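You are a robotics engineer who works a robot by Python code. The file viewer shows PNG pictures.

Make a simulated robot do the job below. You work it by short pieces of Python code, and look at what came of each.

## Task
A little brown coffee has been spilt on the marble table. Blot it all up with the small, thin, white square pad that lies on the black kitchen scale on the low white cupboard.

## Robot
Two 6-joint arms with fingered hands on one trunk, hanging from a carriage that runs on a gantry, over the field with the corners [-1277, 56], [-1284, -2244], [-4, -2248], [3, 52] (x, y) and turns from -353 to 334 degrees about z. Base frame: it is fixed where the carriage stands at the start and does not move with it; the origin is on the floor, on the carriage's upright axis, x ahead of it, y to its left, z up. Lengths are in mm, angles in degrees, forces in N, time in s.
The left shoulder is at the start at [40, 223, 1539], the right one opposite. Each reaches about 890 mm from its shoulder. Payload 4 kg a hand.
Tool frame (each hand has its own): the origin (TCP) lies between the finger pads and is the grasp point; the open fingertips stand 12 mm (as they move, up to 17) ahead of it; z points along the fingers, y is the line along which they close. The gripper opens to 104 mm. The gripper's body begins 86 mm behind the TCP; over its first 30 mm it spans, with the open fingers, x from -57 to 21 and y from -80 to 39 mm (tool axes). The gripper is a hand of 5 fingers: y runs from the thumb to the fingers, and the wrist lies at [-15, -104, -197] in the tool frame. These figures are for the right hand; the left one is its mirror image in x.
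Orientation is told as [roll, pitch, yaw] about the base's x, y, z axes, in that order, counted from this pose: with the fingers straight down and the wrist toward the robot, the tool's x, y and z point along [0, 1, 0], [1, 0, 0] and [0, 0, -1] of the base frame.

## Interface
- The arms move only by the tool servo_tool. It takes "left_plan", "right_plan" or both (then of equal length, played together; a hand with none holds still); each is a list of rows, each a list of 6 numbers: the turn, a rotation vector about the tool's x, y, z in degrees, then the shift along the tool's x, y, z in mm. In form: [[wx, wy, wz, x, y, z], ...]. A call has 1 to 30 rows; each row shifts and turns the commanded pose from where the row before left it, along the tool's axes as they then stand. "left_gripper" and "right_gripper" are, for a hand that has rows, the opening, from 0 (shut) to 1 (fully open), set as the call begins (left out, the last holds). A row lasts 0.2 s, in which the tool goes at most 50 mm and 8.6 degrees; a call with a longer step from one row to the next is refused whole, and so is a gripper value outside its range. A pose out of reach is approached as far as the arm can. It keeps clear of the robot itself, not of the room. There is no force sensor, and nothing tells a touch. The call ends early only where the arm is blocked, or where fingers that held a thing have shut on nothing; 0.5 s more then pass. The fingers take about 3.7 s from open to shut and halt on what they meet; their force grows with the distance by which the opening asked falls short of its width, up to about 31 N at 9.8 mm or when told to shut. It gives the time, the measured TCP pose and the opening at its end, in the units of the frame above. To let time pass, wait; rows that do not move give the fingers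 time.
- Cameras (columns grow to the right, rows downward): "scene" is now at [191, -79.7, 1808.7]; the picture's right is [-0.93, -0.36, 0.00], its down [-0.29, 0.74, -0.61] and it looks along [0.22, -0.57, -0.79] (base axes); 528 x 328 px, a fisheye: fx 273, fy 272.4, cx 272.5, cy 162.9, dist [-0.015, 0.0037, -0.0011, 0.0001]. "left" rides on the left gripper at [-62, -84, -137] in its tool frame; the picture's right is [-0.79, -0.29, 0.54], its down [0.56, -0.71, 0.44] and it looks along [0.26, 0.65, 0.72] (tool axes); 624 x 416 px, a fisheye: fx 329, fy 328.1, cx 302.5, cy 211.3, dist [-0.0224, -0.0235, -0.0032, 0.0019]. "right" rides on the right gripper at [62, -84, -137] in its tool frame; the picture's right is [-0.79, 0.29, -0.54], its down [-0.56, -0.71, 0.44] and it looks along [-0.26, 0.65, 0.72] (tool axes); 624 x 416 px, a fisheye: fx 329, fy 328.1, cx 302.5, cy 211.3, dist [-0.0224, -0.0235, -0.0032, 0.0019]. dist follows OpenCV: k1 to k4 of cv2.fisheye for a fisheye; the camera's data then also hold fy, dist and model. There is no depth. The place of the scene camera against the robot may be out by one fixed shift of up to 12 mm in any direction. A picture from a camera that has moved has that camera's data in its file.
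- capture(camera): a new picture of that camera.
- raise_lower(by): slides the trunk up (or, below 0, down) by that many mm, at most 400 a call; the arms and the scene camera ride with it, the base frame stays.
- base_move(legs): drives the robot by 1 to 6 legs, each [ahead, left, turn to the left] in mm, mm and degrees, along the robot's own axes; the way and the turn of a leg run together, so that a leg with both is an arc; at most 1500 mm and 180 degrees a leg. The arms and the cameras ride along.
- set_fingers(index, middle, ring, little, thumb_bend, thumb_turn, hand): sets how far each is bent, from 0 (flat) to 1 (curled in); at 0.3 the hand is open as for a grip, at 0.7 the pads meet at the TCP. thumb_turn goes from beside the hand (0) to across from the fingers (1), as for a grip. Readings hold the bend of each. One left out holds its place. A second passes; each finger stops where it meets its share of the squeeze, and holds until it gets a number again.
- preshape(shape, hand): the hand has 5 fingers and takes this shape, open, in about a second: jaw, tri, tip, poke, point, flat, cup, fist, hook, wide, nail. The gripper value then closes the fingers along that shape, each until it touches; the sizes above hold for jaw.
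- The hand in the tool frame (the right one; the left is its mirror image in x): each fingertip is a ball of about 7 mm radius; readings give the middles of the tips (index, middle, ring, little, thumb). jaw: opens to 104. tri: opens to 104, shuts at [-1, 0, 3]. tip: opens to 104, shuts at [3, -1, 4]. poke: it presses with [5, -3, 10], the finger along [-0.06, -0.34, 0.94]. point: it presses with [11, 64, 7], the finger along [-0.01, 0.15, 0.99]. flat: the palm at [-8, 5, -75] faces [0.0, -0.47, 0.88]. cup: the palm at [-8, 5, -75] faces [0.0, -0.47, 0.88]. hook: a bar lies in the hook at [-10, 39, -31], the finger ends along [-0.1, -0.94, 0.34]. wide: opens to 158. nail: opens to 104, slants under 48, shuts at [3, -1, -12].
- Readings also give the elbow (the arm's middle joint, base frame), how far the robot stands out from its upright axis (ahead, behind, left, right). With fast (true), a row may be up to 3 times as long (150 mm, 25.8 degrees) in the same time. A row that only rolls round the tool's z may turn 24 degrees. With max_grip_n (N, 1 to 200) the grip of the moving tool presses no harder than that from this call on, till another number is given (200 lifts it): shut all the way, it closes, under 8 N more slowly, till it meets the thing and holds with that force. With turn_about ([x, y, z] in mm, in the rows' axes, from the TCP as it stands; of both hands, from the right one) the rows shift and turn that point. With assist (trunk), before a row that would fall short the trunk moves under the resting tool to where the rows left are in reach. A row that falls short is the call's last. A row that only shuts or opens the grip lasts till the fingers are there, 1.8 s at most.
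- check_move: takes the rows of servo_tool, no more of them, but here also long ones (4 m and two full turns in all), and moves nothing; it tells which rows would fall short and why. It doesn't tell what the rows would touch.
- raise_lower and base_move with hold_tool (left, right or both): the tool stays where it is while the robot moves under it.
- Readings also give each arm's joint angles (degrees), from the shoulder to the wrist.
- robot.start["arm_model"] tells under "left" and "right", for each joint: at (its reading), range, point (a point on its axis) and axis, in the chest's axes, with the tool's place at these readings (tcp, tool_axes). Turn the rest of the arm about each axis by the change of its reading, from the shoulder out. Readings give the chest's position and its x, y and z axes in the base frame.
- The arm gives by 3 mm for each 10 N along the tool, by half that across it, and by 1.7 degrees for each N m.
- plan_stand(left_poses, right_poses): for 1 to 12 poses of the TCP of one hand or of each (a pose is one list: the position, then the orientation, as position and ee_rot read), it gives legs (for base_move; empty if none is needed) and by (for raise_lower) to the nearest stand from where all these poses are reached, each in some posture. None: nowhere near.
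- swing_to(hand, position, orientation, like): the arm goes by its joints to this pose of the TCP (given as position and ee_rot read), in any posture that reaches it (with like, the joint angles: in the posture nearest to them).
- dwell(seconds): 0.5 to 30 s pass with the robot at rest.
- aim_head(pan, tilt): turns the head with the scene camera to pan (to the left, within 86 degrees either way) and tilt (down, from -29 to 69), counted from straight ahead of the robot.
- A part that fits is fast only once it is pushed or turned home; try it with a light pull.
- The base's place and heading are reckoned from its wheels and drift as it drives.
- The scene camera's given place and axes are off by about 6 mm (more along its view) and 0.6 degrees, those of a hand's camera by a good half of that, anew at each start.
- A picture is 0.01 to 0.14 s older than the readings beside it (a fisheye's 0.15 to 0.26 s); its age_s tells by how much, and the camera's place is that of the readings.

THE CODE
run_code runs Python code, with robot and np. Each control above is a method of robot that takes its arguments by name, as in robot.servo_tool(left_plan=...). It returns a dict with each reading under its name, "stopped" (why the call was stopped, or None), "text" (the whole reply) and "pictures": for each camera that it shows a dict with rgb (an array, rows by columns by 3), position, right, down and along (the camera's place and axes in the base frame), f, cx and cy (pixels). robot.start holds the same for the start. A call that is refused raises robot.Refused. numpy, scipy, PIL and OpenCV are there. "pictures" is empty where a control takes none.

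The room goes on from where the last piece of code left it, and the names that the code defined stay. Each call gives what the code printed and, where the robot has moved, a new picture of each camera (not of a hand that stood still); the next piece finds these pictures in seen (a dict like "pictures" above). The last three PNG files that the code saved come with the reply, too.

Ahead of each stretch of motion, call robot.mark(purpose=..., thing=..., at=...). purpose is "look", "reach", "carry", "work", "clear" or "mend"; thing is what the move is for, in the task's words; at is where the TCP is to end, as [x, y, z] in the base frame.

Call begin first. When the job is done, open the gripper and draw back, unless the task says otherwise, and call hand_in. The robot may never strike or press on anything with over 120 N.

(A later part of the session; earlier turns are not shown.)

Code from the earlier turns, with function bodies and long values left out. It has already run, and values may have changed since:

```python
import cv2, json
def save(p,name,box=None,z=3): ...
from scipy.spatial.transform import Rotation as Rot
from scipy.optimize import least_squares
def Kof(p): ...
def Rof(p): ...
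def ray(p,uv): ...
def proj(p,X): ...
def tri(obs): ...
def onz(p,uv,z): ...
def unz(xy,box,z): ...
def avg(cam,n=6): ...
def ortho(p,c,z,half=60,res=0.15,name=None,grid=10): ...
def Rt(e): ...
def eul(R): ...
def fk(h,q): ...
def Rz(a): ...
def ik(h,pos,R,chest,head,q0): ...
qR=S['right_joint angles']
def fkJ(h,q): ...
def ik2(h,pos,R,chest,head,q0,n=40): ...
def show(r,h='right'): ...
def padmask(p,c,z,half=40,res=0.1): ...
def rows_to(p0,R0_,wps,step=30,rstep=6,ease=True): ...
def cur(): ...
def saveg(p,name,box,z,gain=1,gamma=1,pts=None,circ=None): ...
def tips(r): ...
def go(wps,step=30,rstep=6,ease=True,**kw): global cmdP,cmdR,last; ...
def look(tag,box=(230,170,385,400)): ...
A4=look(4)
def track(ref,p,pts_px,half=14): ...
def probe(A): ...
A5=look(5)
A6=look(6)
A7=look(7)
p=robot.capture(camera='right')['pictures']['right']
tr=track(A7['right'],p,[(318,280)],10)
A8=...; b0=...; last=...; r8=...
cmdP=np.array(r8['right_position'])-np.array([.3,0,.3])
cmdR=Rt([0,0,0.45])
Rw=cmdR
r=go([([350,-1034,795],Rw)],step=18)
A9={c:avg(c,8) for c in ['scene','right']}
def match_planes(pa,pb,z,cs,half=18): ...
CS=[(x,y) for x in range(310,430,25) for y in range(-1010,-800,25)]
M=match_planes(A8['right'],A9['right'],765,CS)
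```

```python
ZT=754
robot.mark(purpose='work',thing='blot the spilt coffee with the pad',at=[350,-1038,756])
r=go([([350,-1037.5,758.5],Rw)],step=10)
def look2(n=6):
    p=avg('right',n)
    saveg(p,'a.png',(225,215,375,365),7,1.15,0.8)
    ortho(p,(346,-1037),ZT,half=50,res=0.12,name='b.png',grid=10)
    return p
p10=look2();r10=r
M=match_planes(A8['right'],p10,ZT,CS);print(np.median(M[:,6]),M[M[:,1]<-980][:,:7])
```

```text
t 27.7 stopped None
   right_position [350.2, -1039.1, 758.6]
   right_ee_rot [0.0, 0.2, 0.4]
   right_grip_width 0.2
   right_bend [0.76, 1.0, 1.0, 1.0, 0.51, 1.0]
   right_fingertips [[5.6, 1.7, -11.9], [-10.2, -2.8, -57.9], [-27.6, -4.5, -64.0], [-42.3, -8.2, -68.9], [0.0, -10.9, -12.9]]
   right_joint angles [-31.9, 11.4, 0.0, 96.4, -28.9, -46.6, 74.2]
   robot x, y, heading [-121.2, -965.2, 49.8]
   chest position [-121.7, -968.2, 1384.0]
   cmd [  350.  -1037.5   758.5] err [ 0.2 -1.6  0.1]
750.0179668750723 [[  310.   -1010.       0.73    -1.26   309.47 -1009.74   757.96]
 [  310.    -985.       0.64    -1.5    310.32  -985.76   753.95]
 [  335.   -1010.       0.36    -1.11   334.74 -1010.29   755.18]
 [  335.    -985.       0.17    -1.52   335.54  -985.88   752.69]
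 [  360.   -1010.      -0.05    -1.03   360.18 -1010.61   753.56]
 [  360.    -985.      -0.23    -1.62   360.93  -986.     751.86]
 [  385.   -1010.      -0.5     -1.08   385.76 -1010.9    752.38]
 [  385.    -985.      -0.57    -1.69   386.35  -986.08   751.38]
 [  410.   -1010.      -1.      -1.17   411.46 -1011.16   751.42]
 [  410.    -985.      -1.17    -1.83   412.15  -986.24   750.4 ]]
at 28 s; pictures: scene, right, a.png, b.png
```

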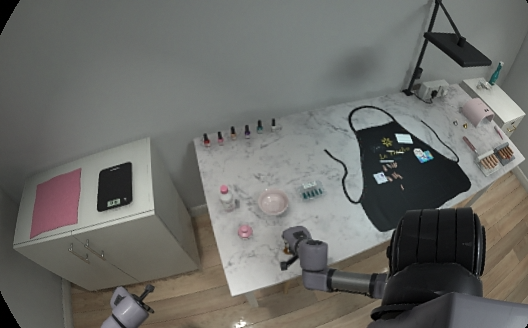

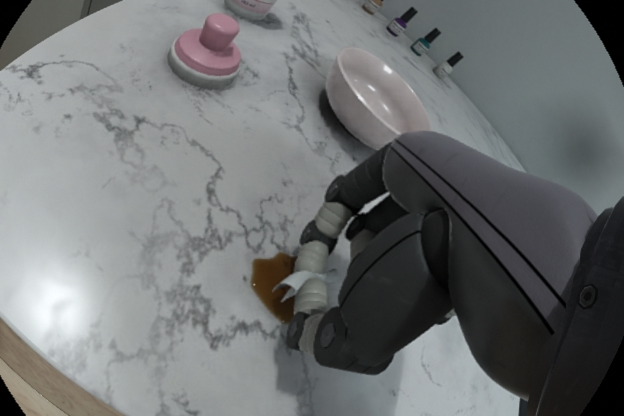

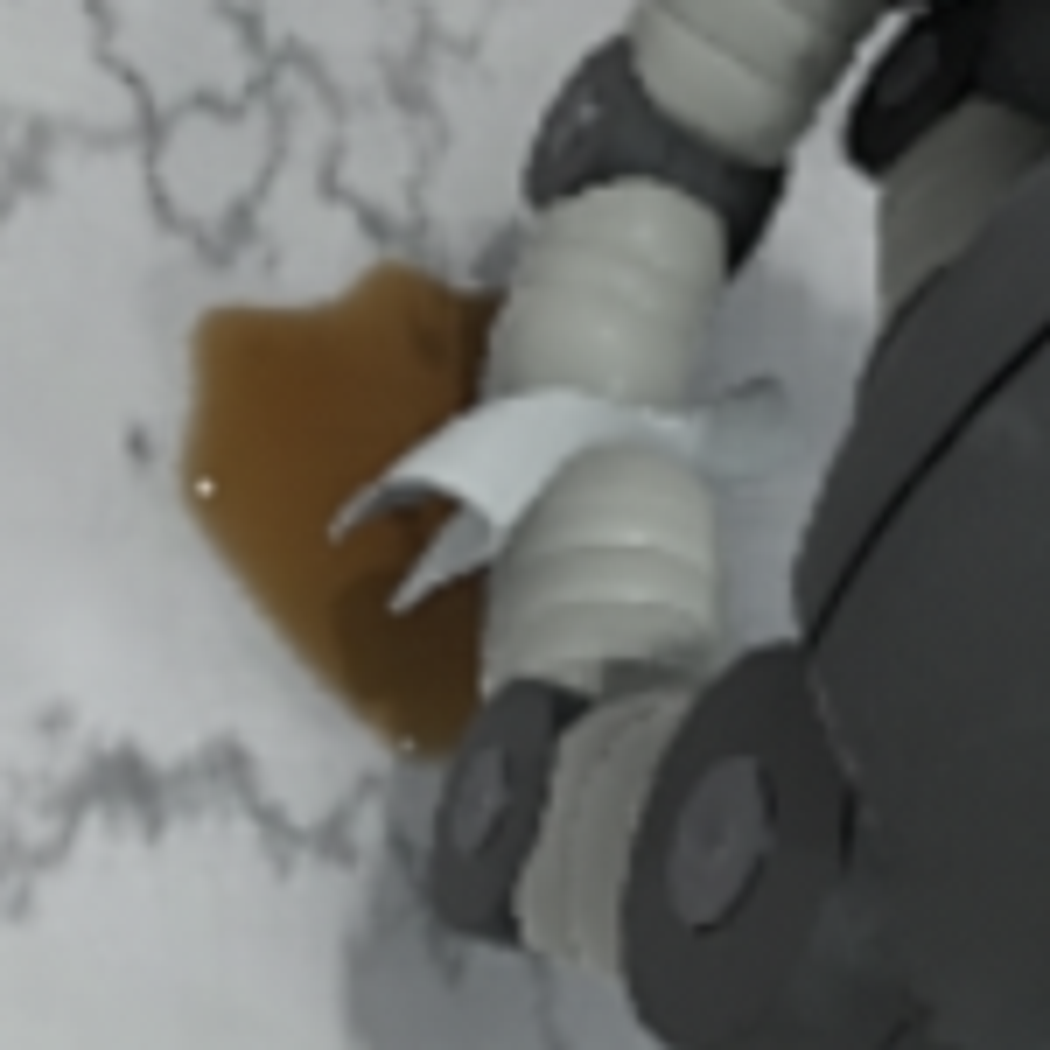

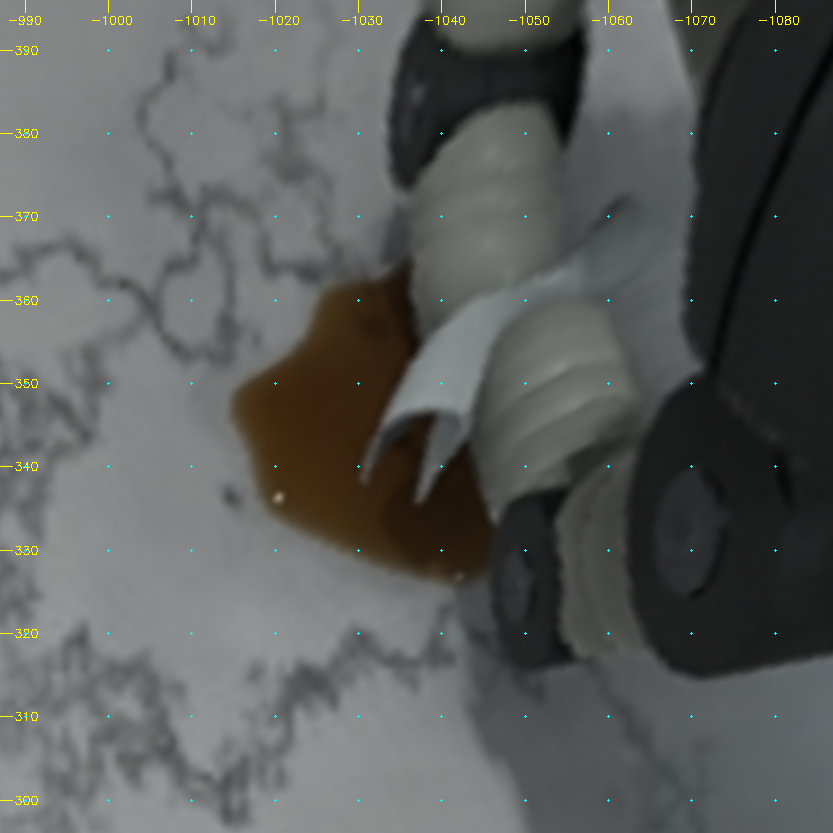

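```python
ZT=751
r=go([([351,-1035,754.5],Rw)],step=2.5)
p11=look2();r11=r
```

```text
t 28.5 stopped None
   right_position [352.2, -1036.3, 754.4]
   right_ee_rot [0.0, 0.3, 0.4]
   right_grip_width 0.2
   right_bend [0.76, 1.0, 1.0, 1.0, 0.51, 1.0]
   right_fingertips [[5.6, 1.7, -11.9], [-10.2, -2.8, -57.9], [-27.6, -4.5, -64.0], [-42.3, -8.2, -68.9], [0.0, -10.9, -12.9]]
   right_joint angles [-31.1, 11.0, 0.0, 95.2, -29.3, -46.1, 74.2]
   robot x, y, heading [-121.2, -965.2, 49.8]
   chest position [-121.7, -968.1, 1384.0]
   cmd [  351.  -1035.    754.5] err [ 1.2 -1.3 -0.1]
at 29 s; pictures: scene, right, a.png, b.png
```

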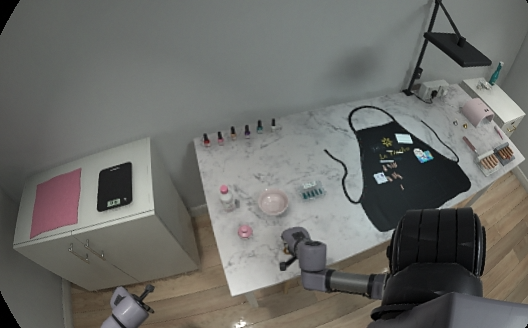

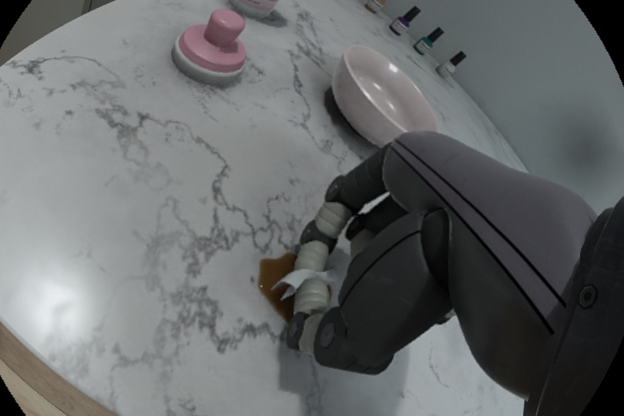

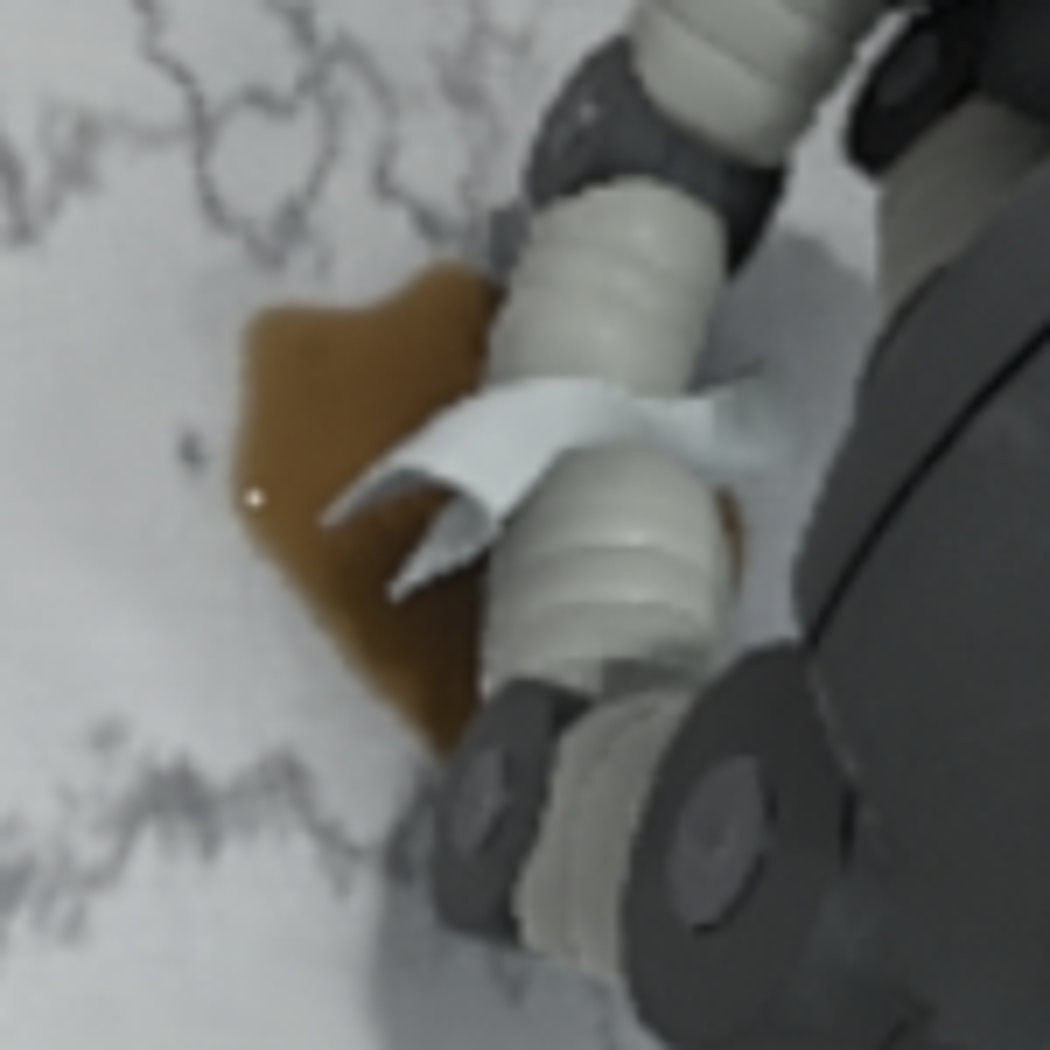

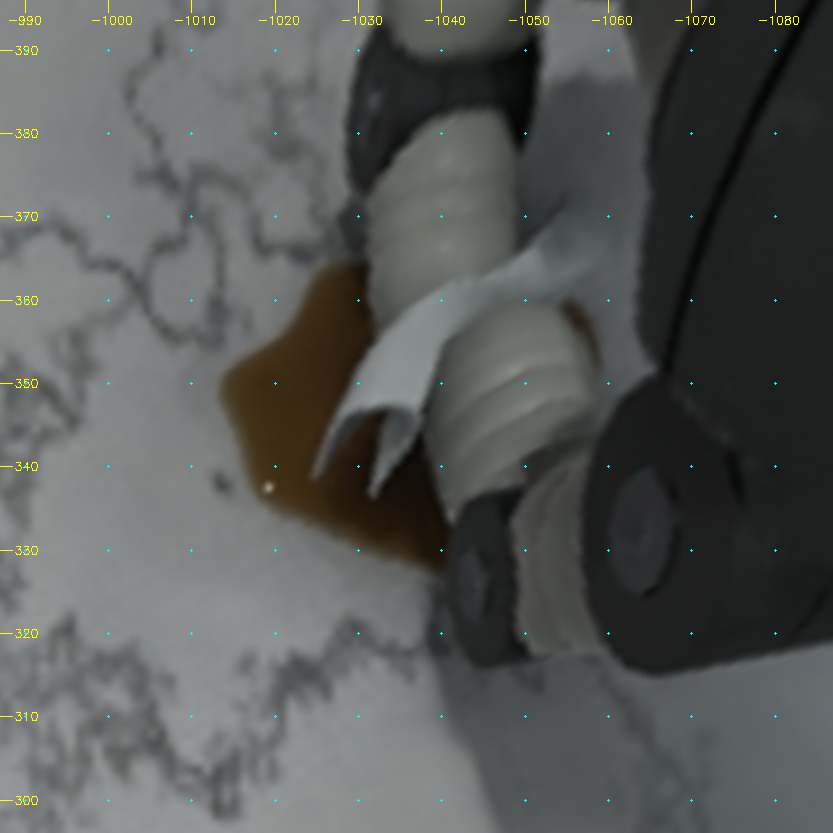

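```python
r=robot.dwell(seconds=3);last=r;show(r)
p12=look2()
```

```text
t 31.5 stopped None
   right_position [352.1, -1036.4, 754.4]
   right_ee_rot [0.0, 0.3, 0.4]
   right_grip_width 0.2
   right_bend [0.76, 1.0, 1.0, 1.0, 0.51, 1.0]
   right_fingertips [[5.6, 1.7, -11.9], [-10.2, -2.8, -57.9], [-27.6, -4.5, -64.0], [-42.3, -8.2, -68.9], [0.0, -10.9, -12.9]]
   right_joint angles [-31.1, 11.0, 0.0, 95.2, -29.3, -46.1, 74.2]
   robot x, y, heading [-121.2, -965.2, 49.8]
   chest position [-121.7, -968.1, 1384.0]
at 32 s; pictures: scene, a.png, b.png
```

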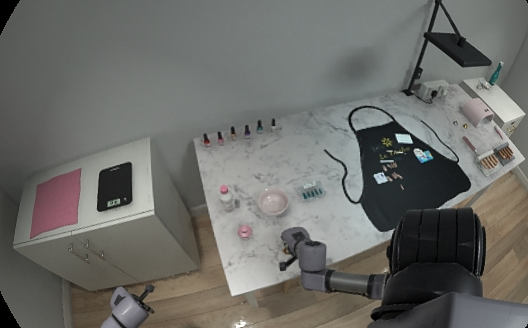

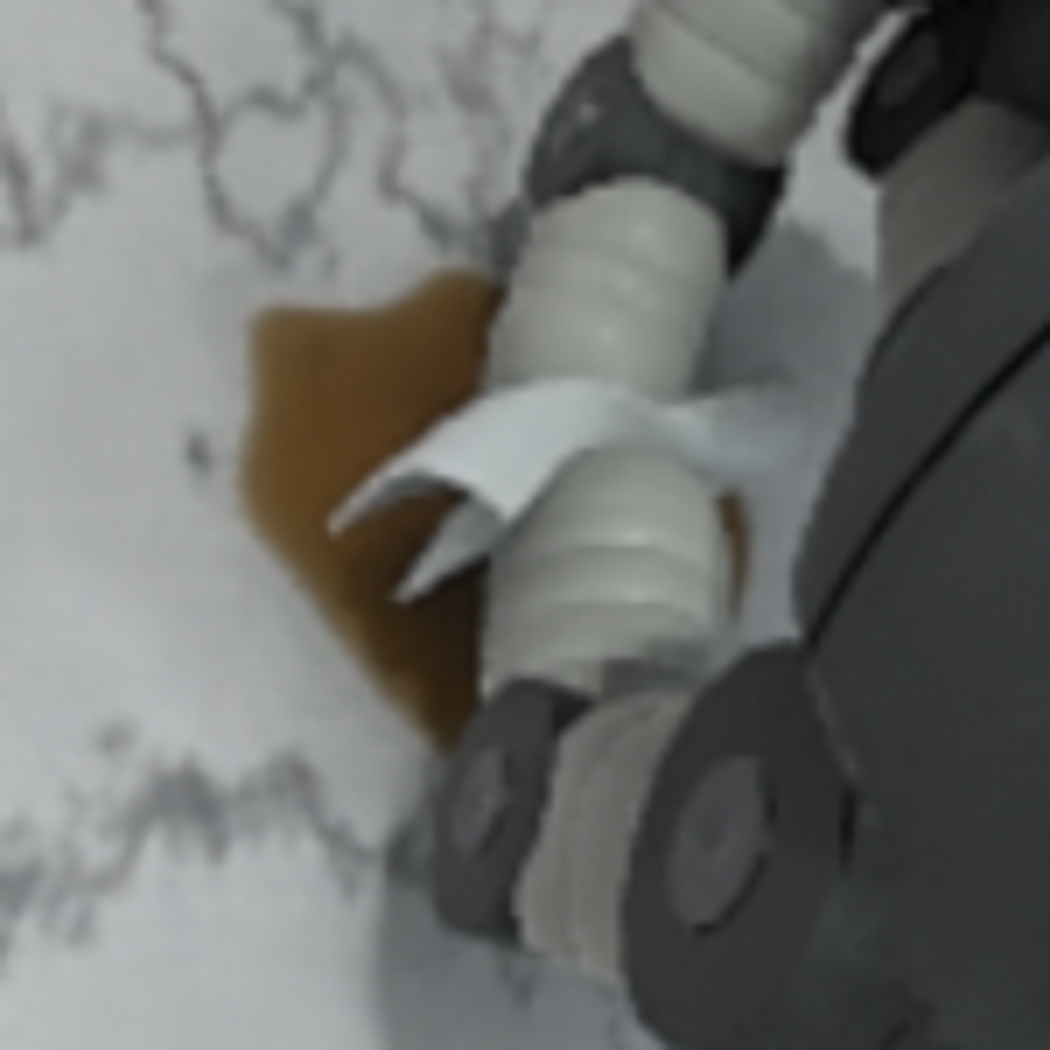

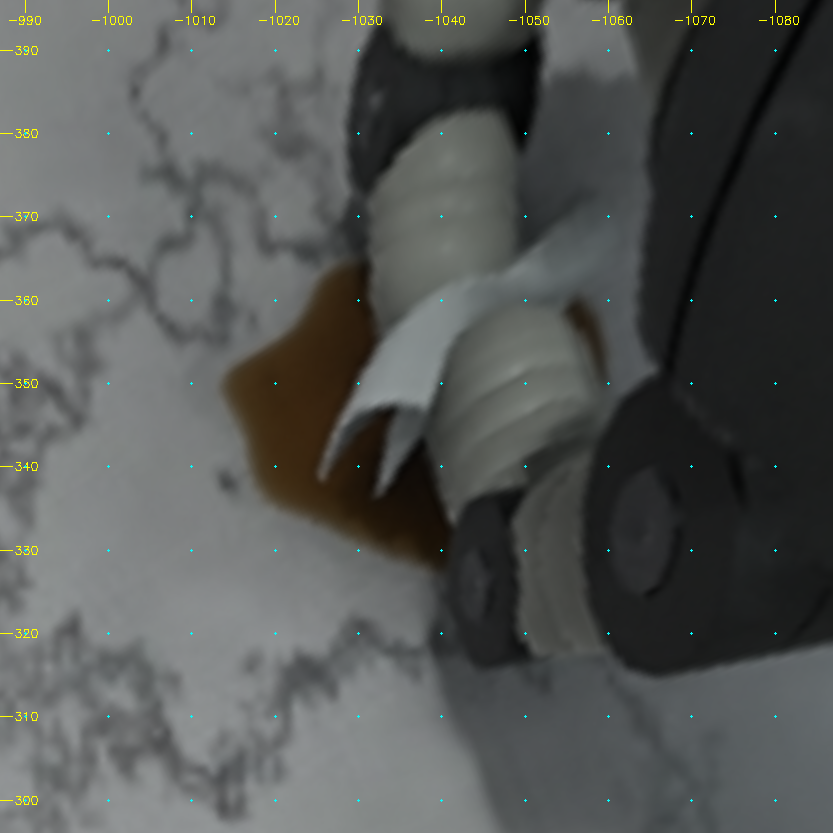

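```python
r=go([([351,-1035,751.5],Rw)],step=1.5)
r=robot.dwell(seconds=1);last=r;show(r)
p13=look2()
```

```text
t 32.3 stopped None
   right_position [351.3, -1036.5, 751.2]
   right_ee_rot [0.0, 0.3, 0.4]
   right_grip_width 0.2
   right_bend [0.76, 1.0, 1.0, 1.0, 0.51, 1.0]
   right_fingertips [[5.6, 1.7, -11.9], [-10.2, -2.8, -57.9], [-27.6, -4.5, -64.0], [-42.3, -8.2, -68.9], [0.0, -10.9, -12.9]]
   right_joint angles [-30.9, 10.9, 0.0, 94.6, -29.6, -45.7, 74.5]
   robot x, y, heading [-121.2, -965.2, 49.8]
   chest position [-121.6, -968.1, 1384.0]
   cmd [  351.  -1035.    751.5] err [ 0.3 -1.5 -0.3]
t 33.3 stopped None
   right_position [351.3, -1036.5, 751.2]
   right_ee_rot [0.0, 0.3, 0.4]
   right_grip_width 0.2
   right_bend [0.76, 1.0, 1.0, 1.0, 0.51, 1.0]
   right_fingertips [[5.6, 1.7, -11.9], [-10.2, -2.8, -57.9], [-27.6, -4.5, -64.0], [-42.3, -8.2, -68.9], [0.0, -10.9, -12.9]]
   right_joint angles [-30.9, 10.9, 0.0, 94.6, -29.6, -45.7, 74.5]
   robot x, y, heading [-121.2, -965.2, 49.8]
   chest position [-121.7, -968.1, 1384.0]
at 33 s; pictures: scene, a.png, b.png
```

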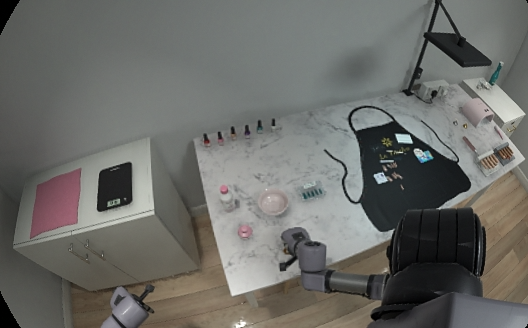

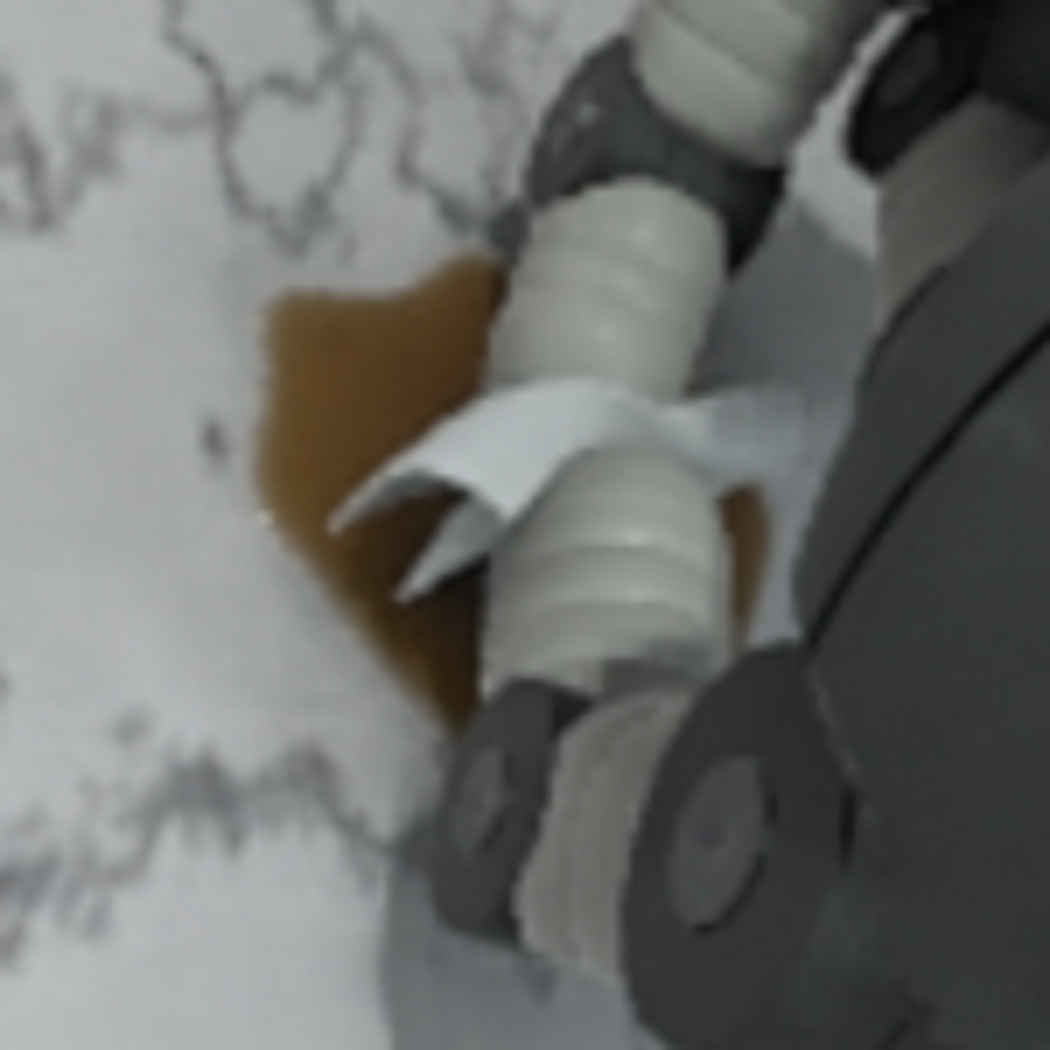

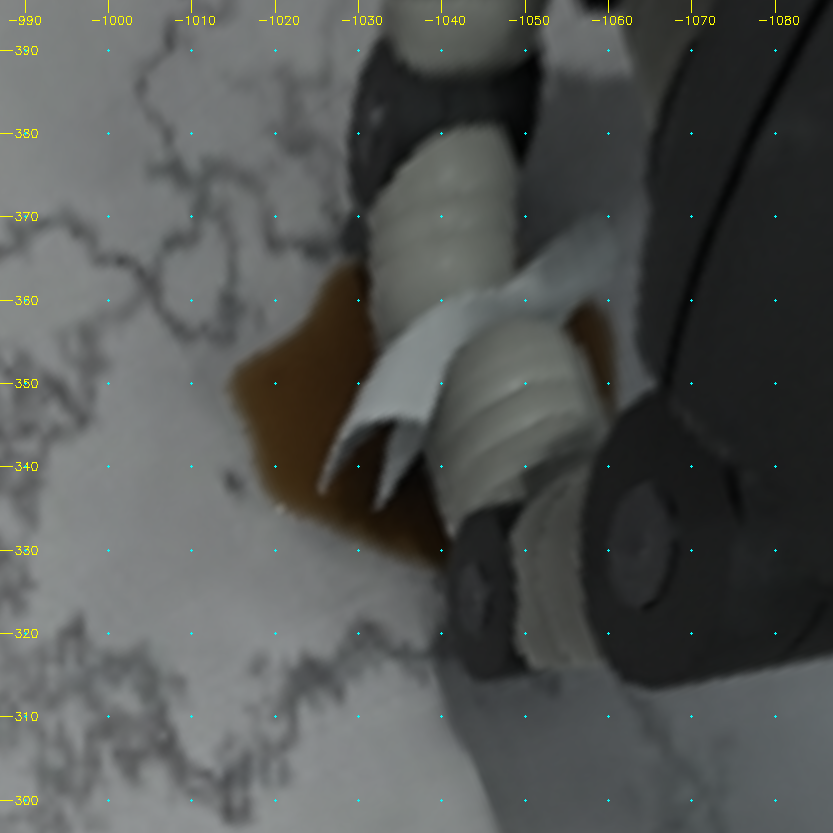

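```python
CS2=[(x,y) for x in range(285,440,20) for y in range(-1000,-800,20)]
def fit_h(pa,pb,z):
    M=match_planes(pa,pb,z,CS2,14);M=M[M[:,8]>.88]
    ua=M[:,9:11];ub=M[:,11:13]
    da=np.array([ray(pa,u)[1] for u in ua]);db=np.array([ray(pb,u)[1] for u in ub])
    def f(x):
        A=Rot.from_rotvec([x[0],x[1],0]).apply(da);B=Rot.from_rotvec(x[2:5]).apply(db);zz=x[7]
        Xa=pa['position']+A*((zz-pa['position'][2])/A[:,2])[:,None];ob=pb['position']+[x[5],x[6],0]
        Xb=ob+B*((zz-ob[2])/B[:,2])[:,None]
        return (Xa-Xb)[:,:2].ravel()
    s=least_squares(f,[0]*7+[z],loss='soft_l1',f_scale=.15,x_scale=[.01]*5+[1]*3)
    print(len(M),'rot',np.degrees(s.x[:5]),'shift',s.x[5:7],'z',s.x[7],'med res',np.median(abs(s.fun)))
for a in (A8['right'],A9['right']):
    for b in (p10,p12,p13): fit_h(a,b,751)
fit_h(A8['right'],A9['right'],751)
print([p['position'] for p in (A8['right'],A9['right'],p10,p12,p13,A4['right'],A5['right'],A6['right'])])
```

```text
44 rot [ 0.57 -1.06  0.39 -0.65 -0.11] shift [1.33 2.82] z 748.8546405495912 med res 0.03426504455535451
44 rot [-0.19 -1.13 -0.   -0.76 -0.16] shift [ 1.75 -0.75] z 751.2965358037166 med res 0.025696356266905696
44 rot [-0.25 -0.91 -0.04 -0.52 -0.04] shift [ 2.19 -0.44] z 754.196803660603 med res 0.047671119379543825
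46 rot [0.12 2.35 0.22 1.8  0.03] shift [-3.9   0.56] z 741.8270476413478 med res 0.04958395612518984
48 rot [ 2.26  6.56  1.79  4.83 -0.1 ] shift [-9.84  2.3 ] z 747.594258733594 med res 0.026582444919142745
48 rot [1.18 4.97 0.92 3.71 0.01] shift [-6.79  1.24] z 753.6303169654013 med res 0.036164645879182444
47 rot [-0.49 -0.88 -0.31 -0.6  -0.07] shift [ 1.47 -0.3 ] z 754.1527685272088 med res 0.03516250876944582
[array([ 277. , -954.7, 1000.4]), array([ 264.1, -974.6,  933.9]), array([ 266.5, -979.1,  896.7]), array([ 267.5, -975. ,  891.8]), array([ 266.1, -975.2,  890.7]), array([ 730.8, -359. ,  951.7]), array([ 731.8, -359.6,  949.8]), array([ 732. , -359.4,  950.3])]
at 33 s; pictures: none, as the robot has not moved
```

```python
r=go([([353,-1036,748],Rw)],step=2)
r=robot.dwell(seconds=1);last=r;show(r)
p14=look2()
```

```text
t 34.5 stopped None
   right_position [353.0, -1037.6, 748.8]
   right_ee_rot [0.0, 0.3, 0.4]
   right_grip_width 0.2
   right_bend [0.76, 1.0, 1.0, 1.0, 0.51, 1.0]
   right_fingertips [[5.6, 1.7, -11.9], [-10.2, -2.8, -57.9], [-27.6, -4.5, -64.0], [-42.3, -8.2, -68.9], [0.0, -10.9, -12.9]]
   right_joint angles [-30.5, 11.1, 0.0, 93.5, -29.7, -45.0, 74.9]
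   robot x, y, heading [-121.2, -965.2, 49.8]
   chest position [-121.7, -968.1, 1384.0]
   cmd [  353. -1036.   748.] err [ 0.  -1.6  0.8]
t 35.5 stopped None
   right_position [352.6, -1037.8, 748.7]
   right_ee_rot [0.0, 0.3, 0.4]
   right_grip_width 0.2
   right_bend [0.76, 1.0, 1.0, 1.0, 0.51, 1.0]
   right_fingertips [[5.6, 1.7, -11.9], [-10.2, -2.8, -57.9], [-27.6, -4.5, -64.0], [-42.3, -8.2, -68.9], [0.0, -10.9, -12.9]]
   right_joint angles [-30.5, 11.1, 0.0, 93.4, -29.8, -45.0, 74.9]
   robot x, y, heading [-121.2, -965.2, 49.8]
   chest position [-121.7, -968.1, 1384.0]
at 36 s; pictures: scene, right, a.png, b.png
```

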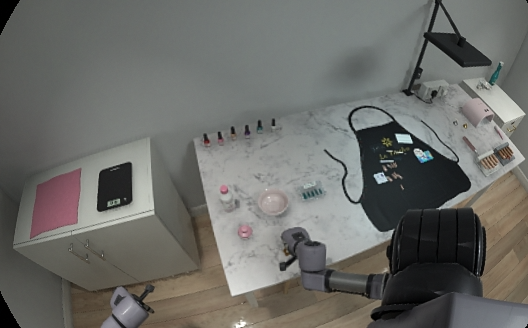

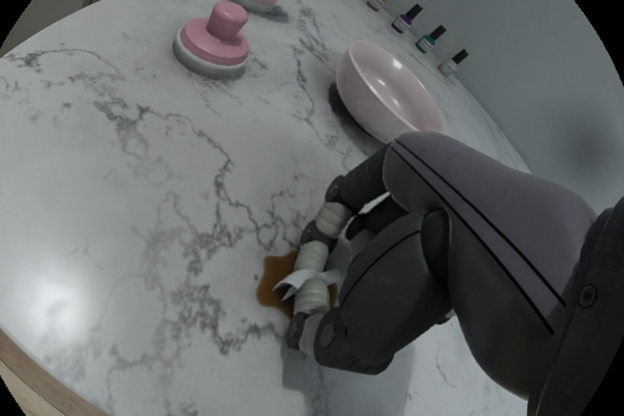

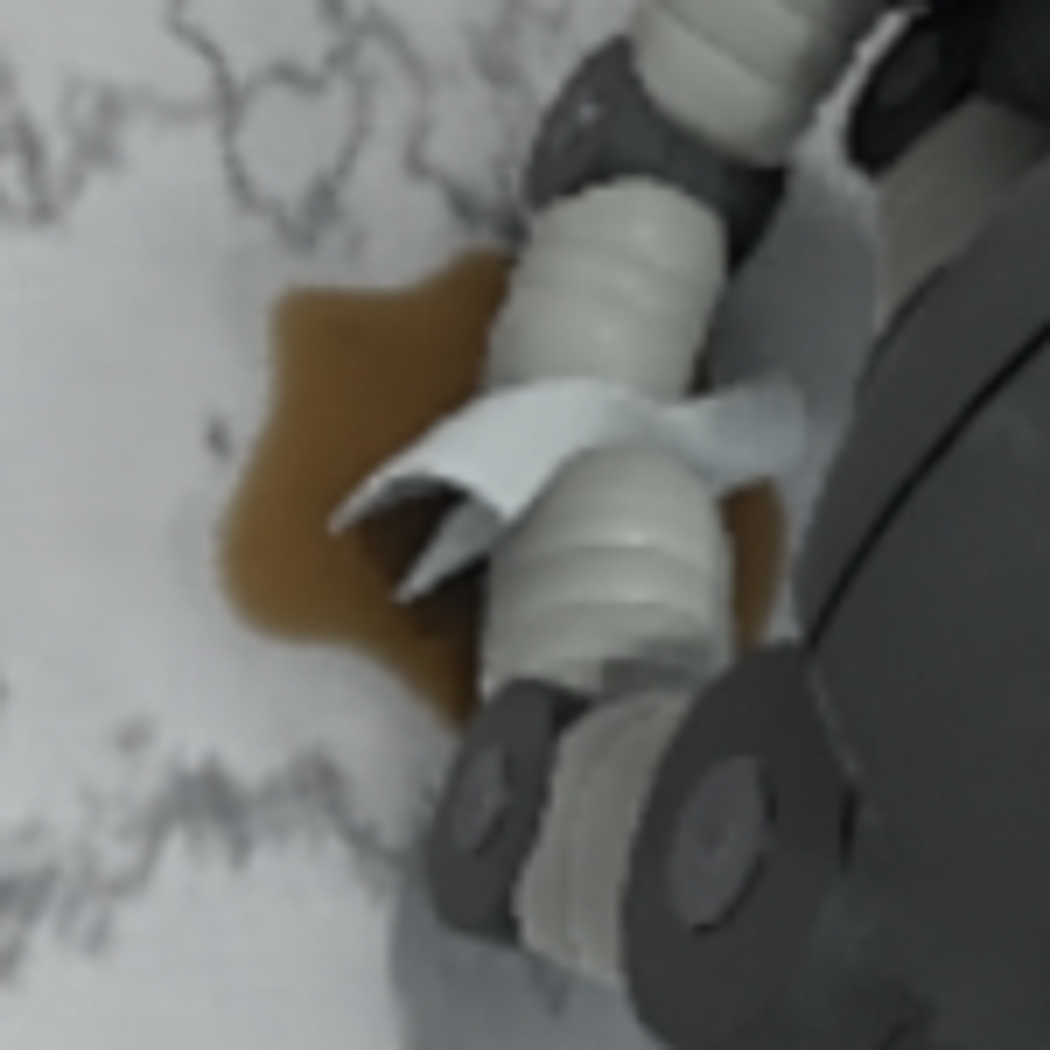

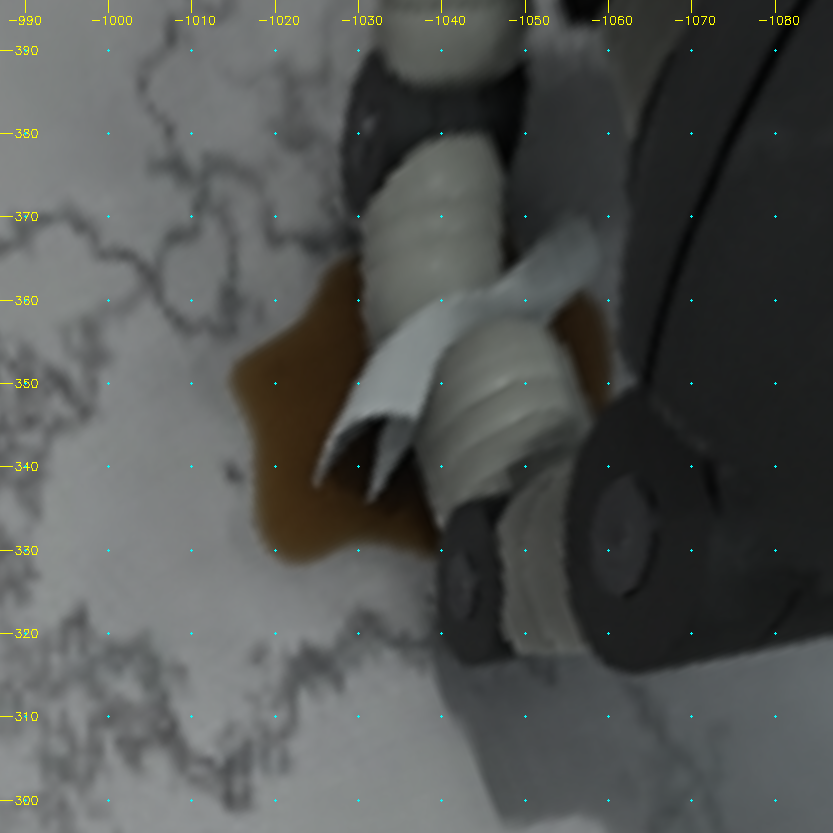

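```python
ZT=747.5
r=robot.dwell(seconds=3);last=r
p15=look2(10)
saveg(p15,'c.png',(262,255,322,315),16,1.4,0.6)
```

```text
at 39 s; pictures: scene, a.png, b.png, c.png
```

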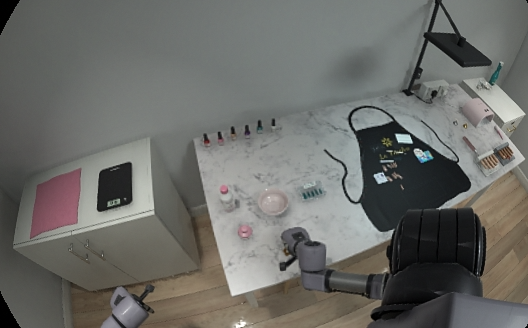

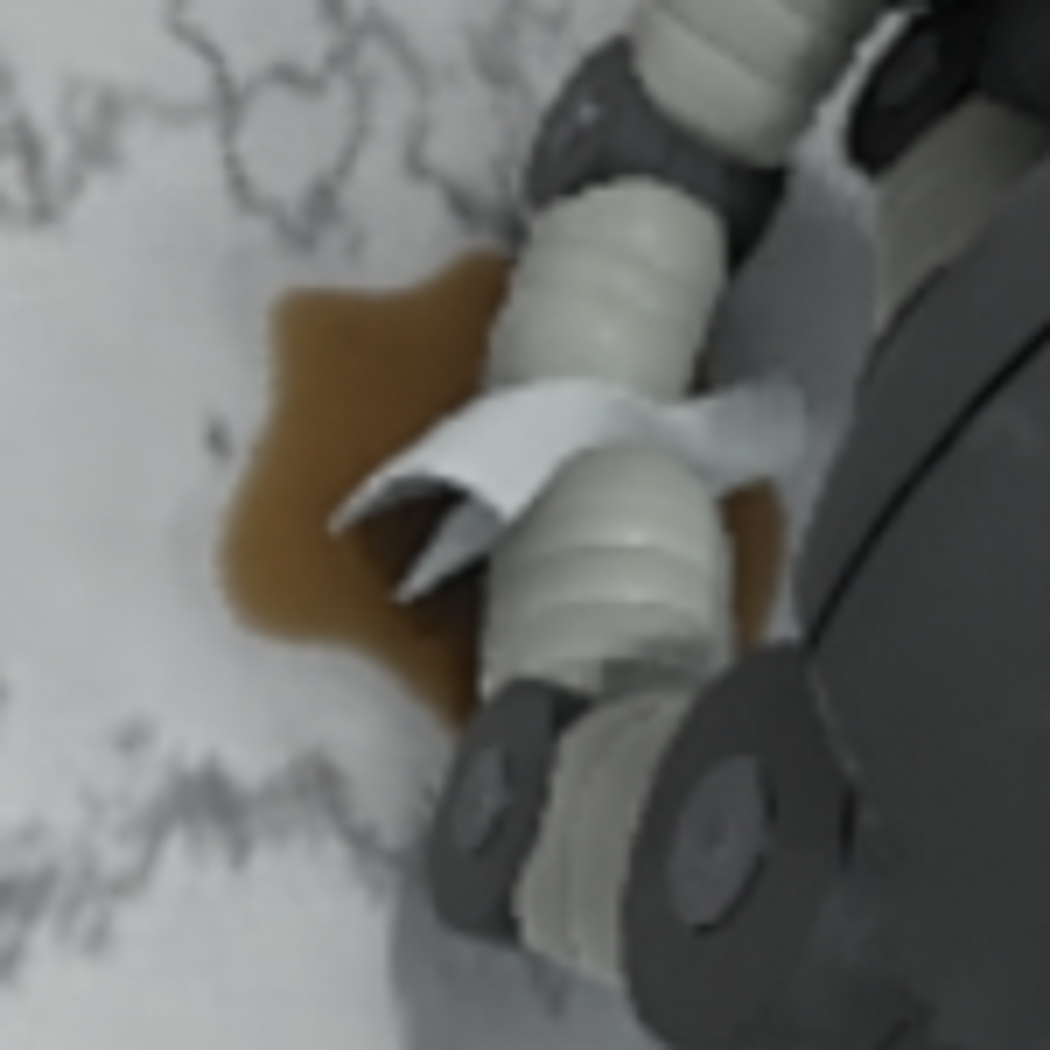

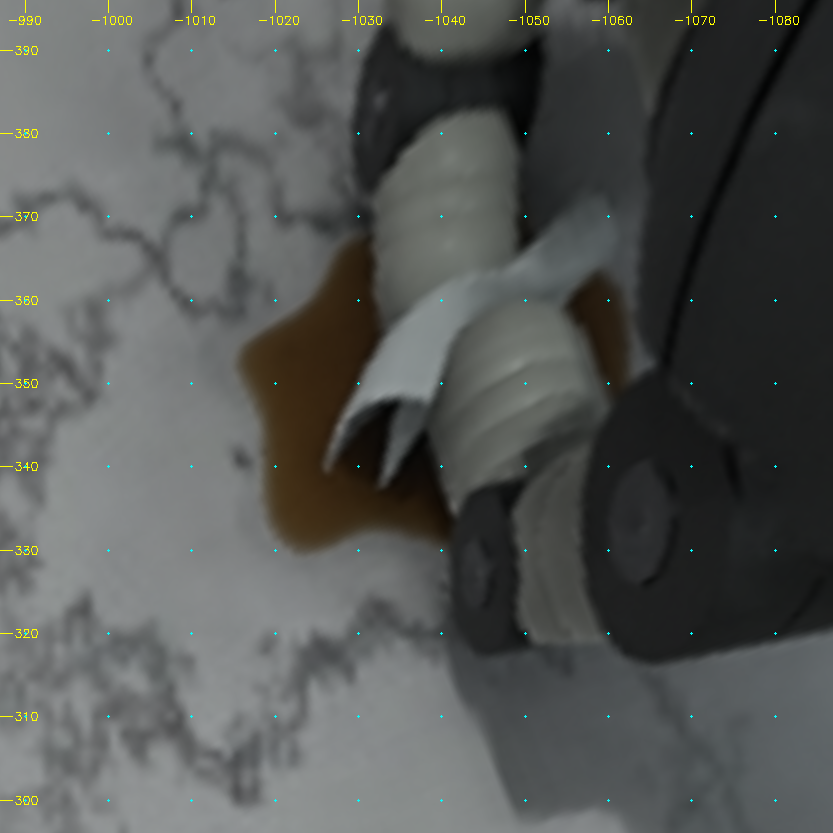

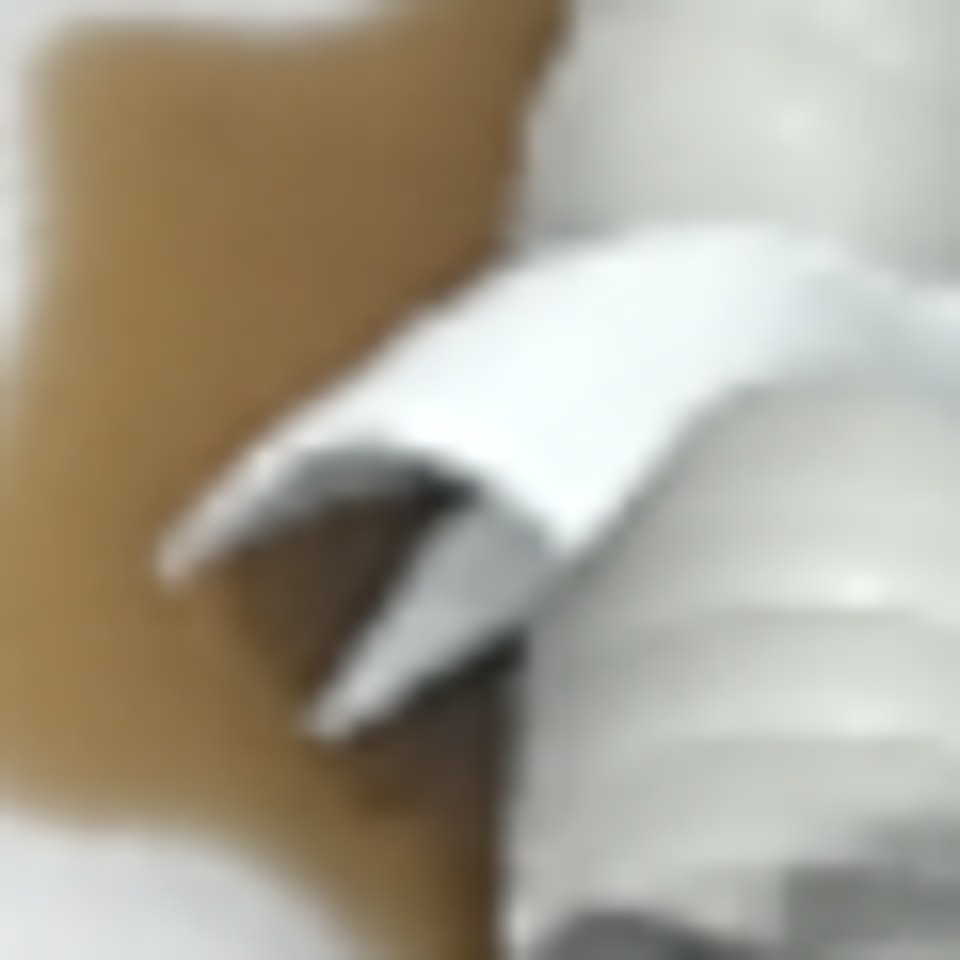

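```python
robot.mark(purpose='work',thing='lay the pad on the spilt coffee to blot it',at=[353,-1036,752])
r=go([([353,-1036,752.2],Rw)],step=2.5)
r=robot.servo_tool(right_plan=[[0]*6]*8,right_gripper=0.43);last=r;show(r)
p16=look2()
```

```text
t 39.2 stopped None
   right_position [353.0, -1036.1, 753.6]
   right_ee_rot [0.0, 0.3, 0.4]
   right_grip_width 0.2
   right_bend [0.76, 1.0, 1.0, 1.0, 0.51, 1.0]
   right_fingertips [[5.6, 1.7, -11.9], [-10.2, -2.8, -57.9], [-27.6, -4.5, -64.0], [-42.3, -8.2, -68.9], [0.0, -10.9, -12.9]]
   right_joint angles [-30.8, 11.2, 0.0, 94.4, -29.4, -45.6, 74.5]
   robot x, y, heading [-121.2, -965.2, 49.8]
   chest position [-121.7, -968.1, 1384.0]
   cmd [  353.  -1036.    752.2] err [ 0.  -0.1  1.4]
t 41.6 stopped None
   right_position [353.0, -1036.2, 753.6]
   right_ee_rot [0.0, 0.3, 0.4]
   right_grip_width 42.5
   right_bend [0.62, 0.93, 0.95, 0.96, 0.4, 1.0]
   right_fingertips [[9.9, 28.4, -11.3], [-10.0, -4.0, -47.8], [-25.6, -6.2, -56.5], [-41.7, -9.8, -61.8], [-0.2, -30.2, -12.7]]
   right_joint angles [-30.8, 11.2, 0.0, 94.4, -29.4, -45.6, 74.5]
   robot x, y, heading [-121.2, -965.2, 49.8]
   chest position [-121.7, -968.1, 1384.0]
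at 42 s; pictures: scene, right, a.png, b.png
```

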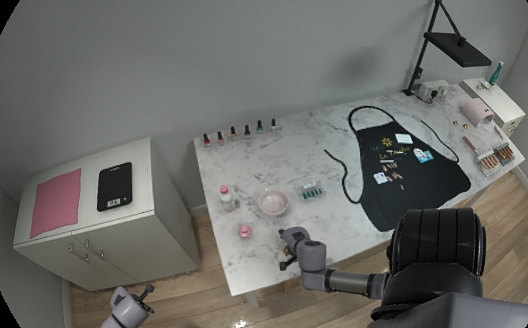

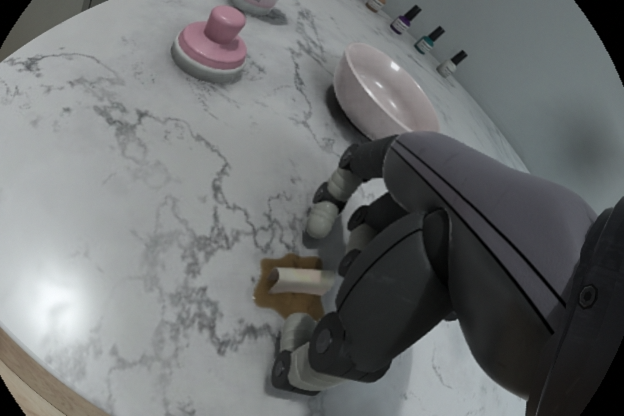

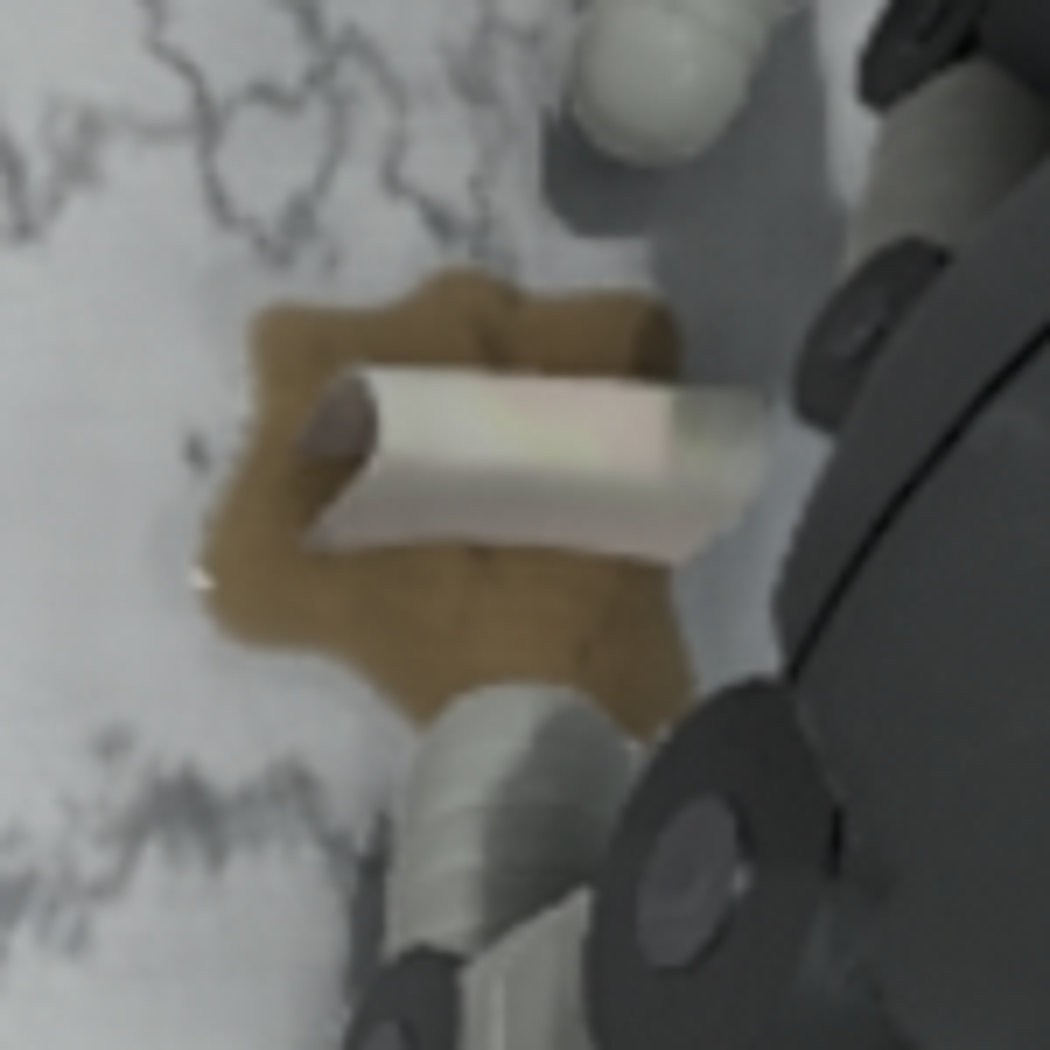

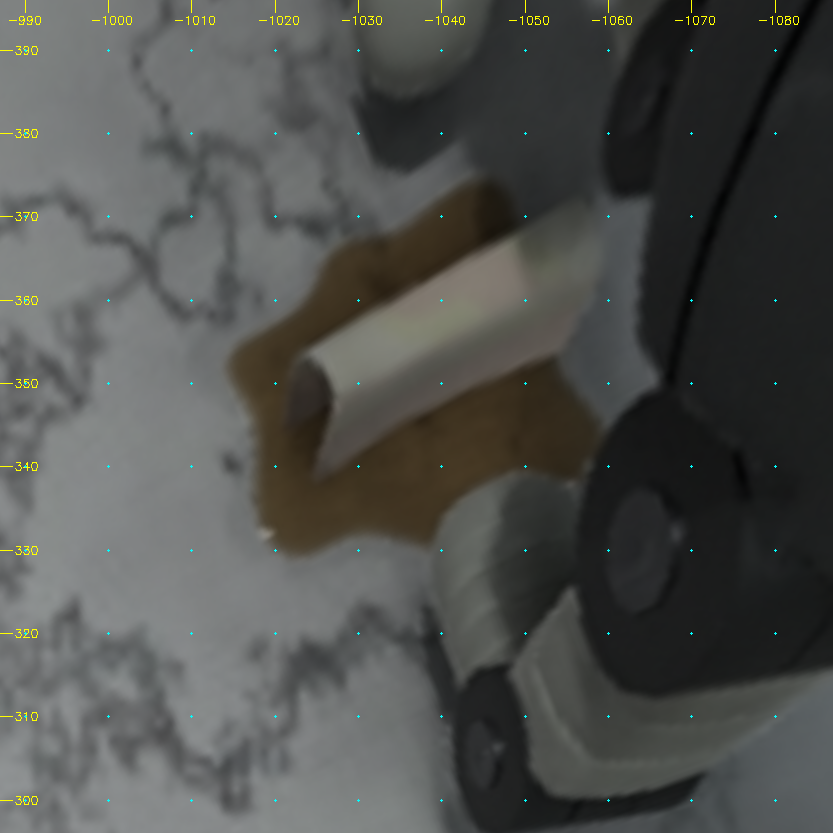

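```python
r=robot.dwell(seconds=5);last=r
p17=look2(8)
```

```text
at 47 s; pictures: scene, a.png, b.png
```

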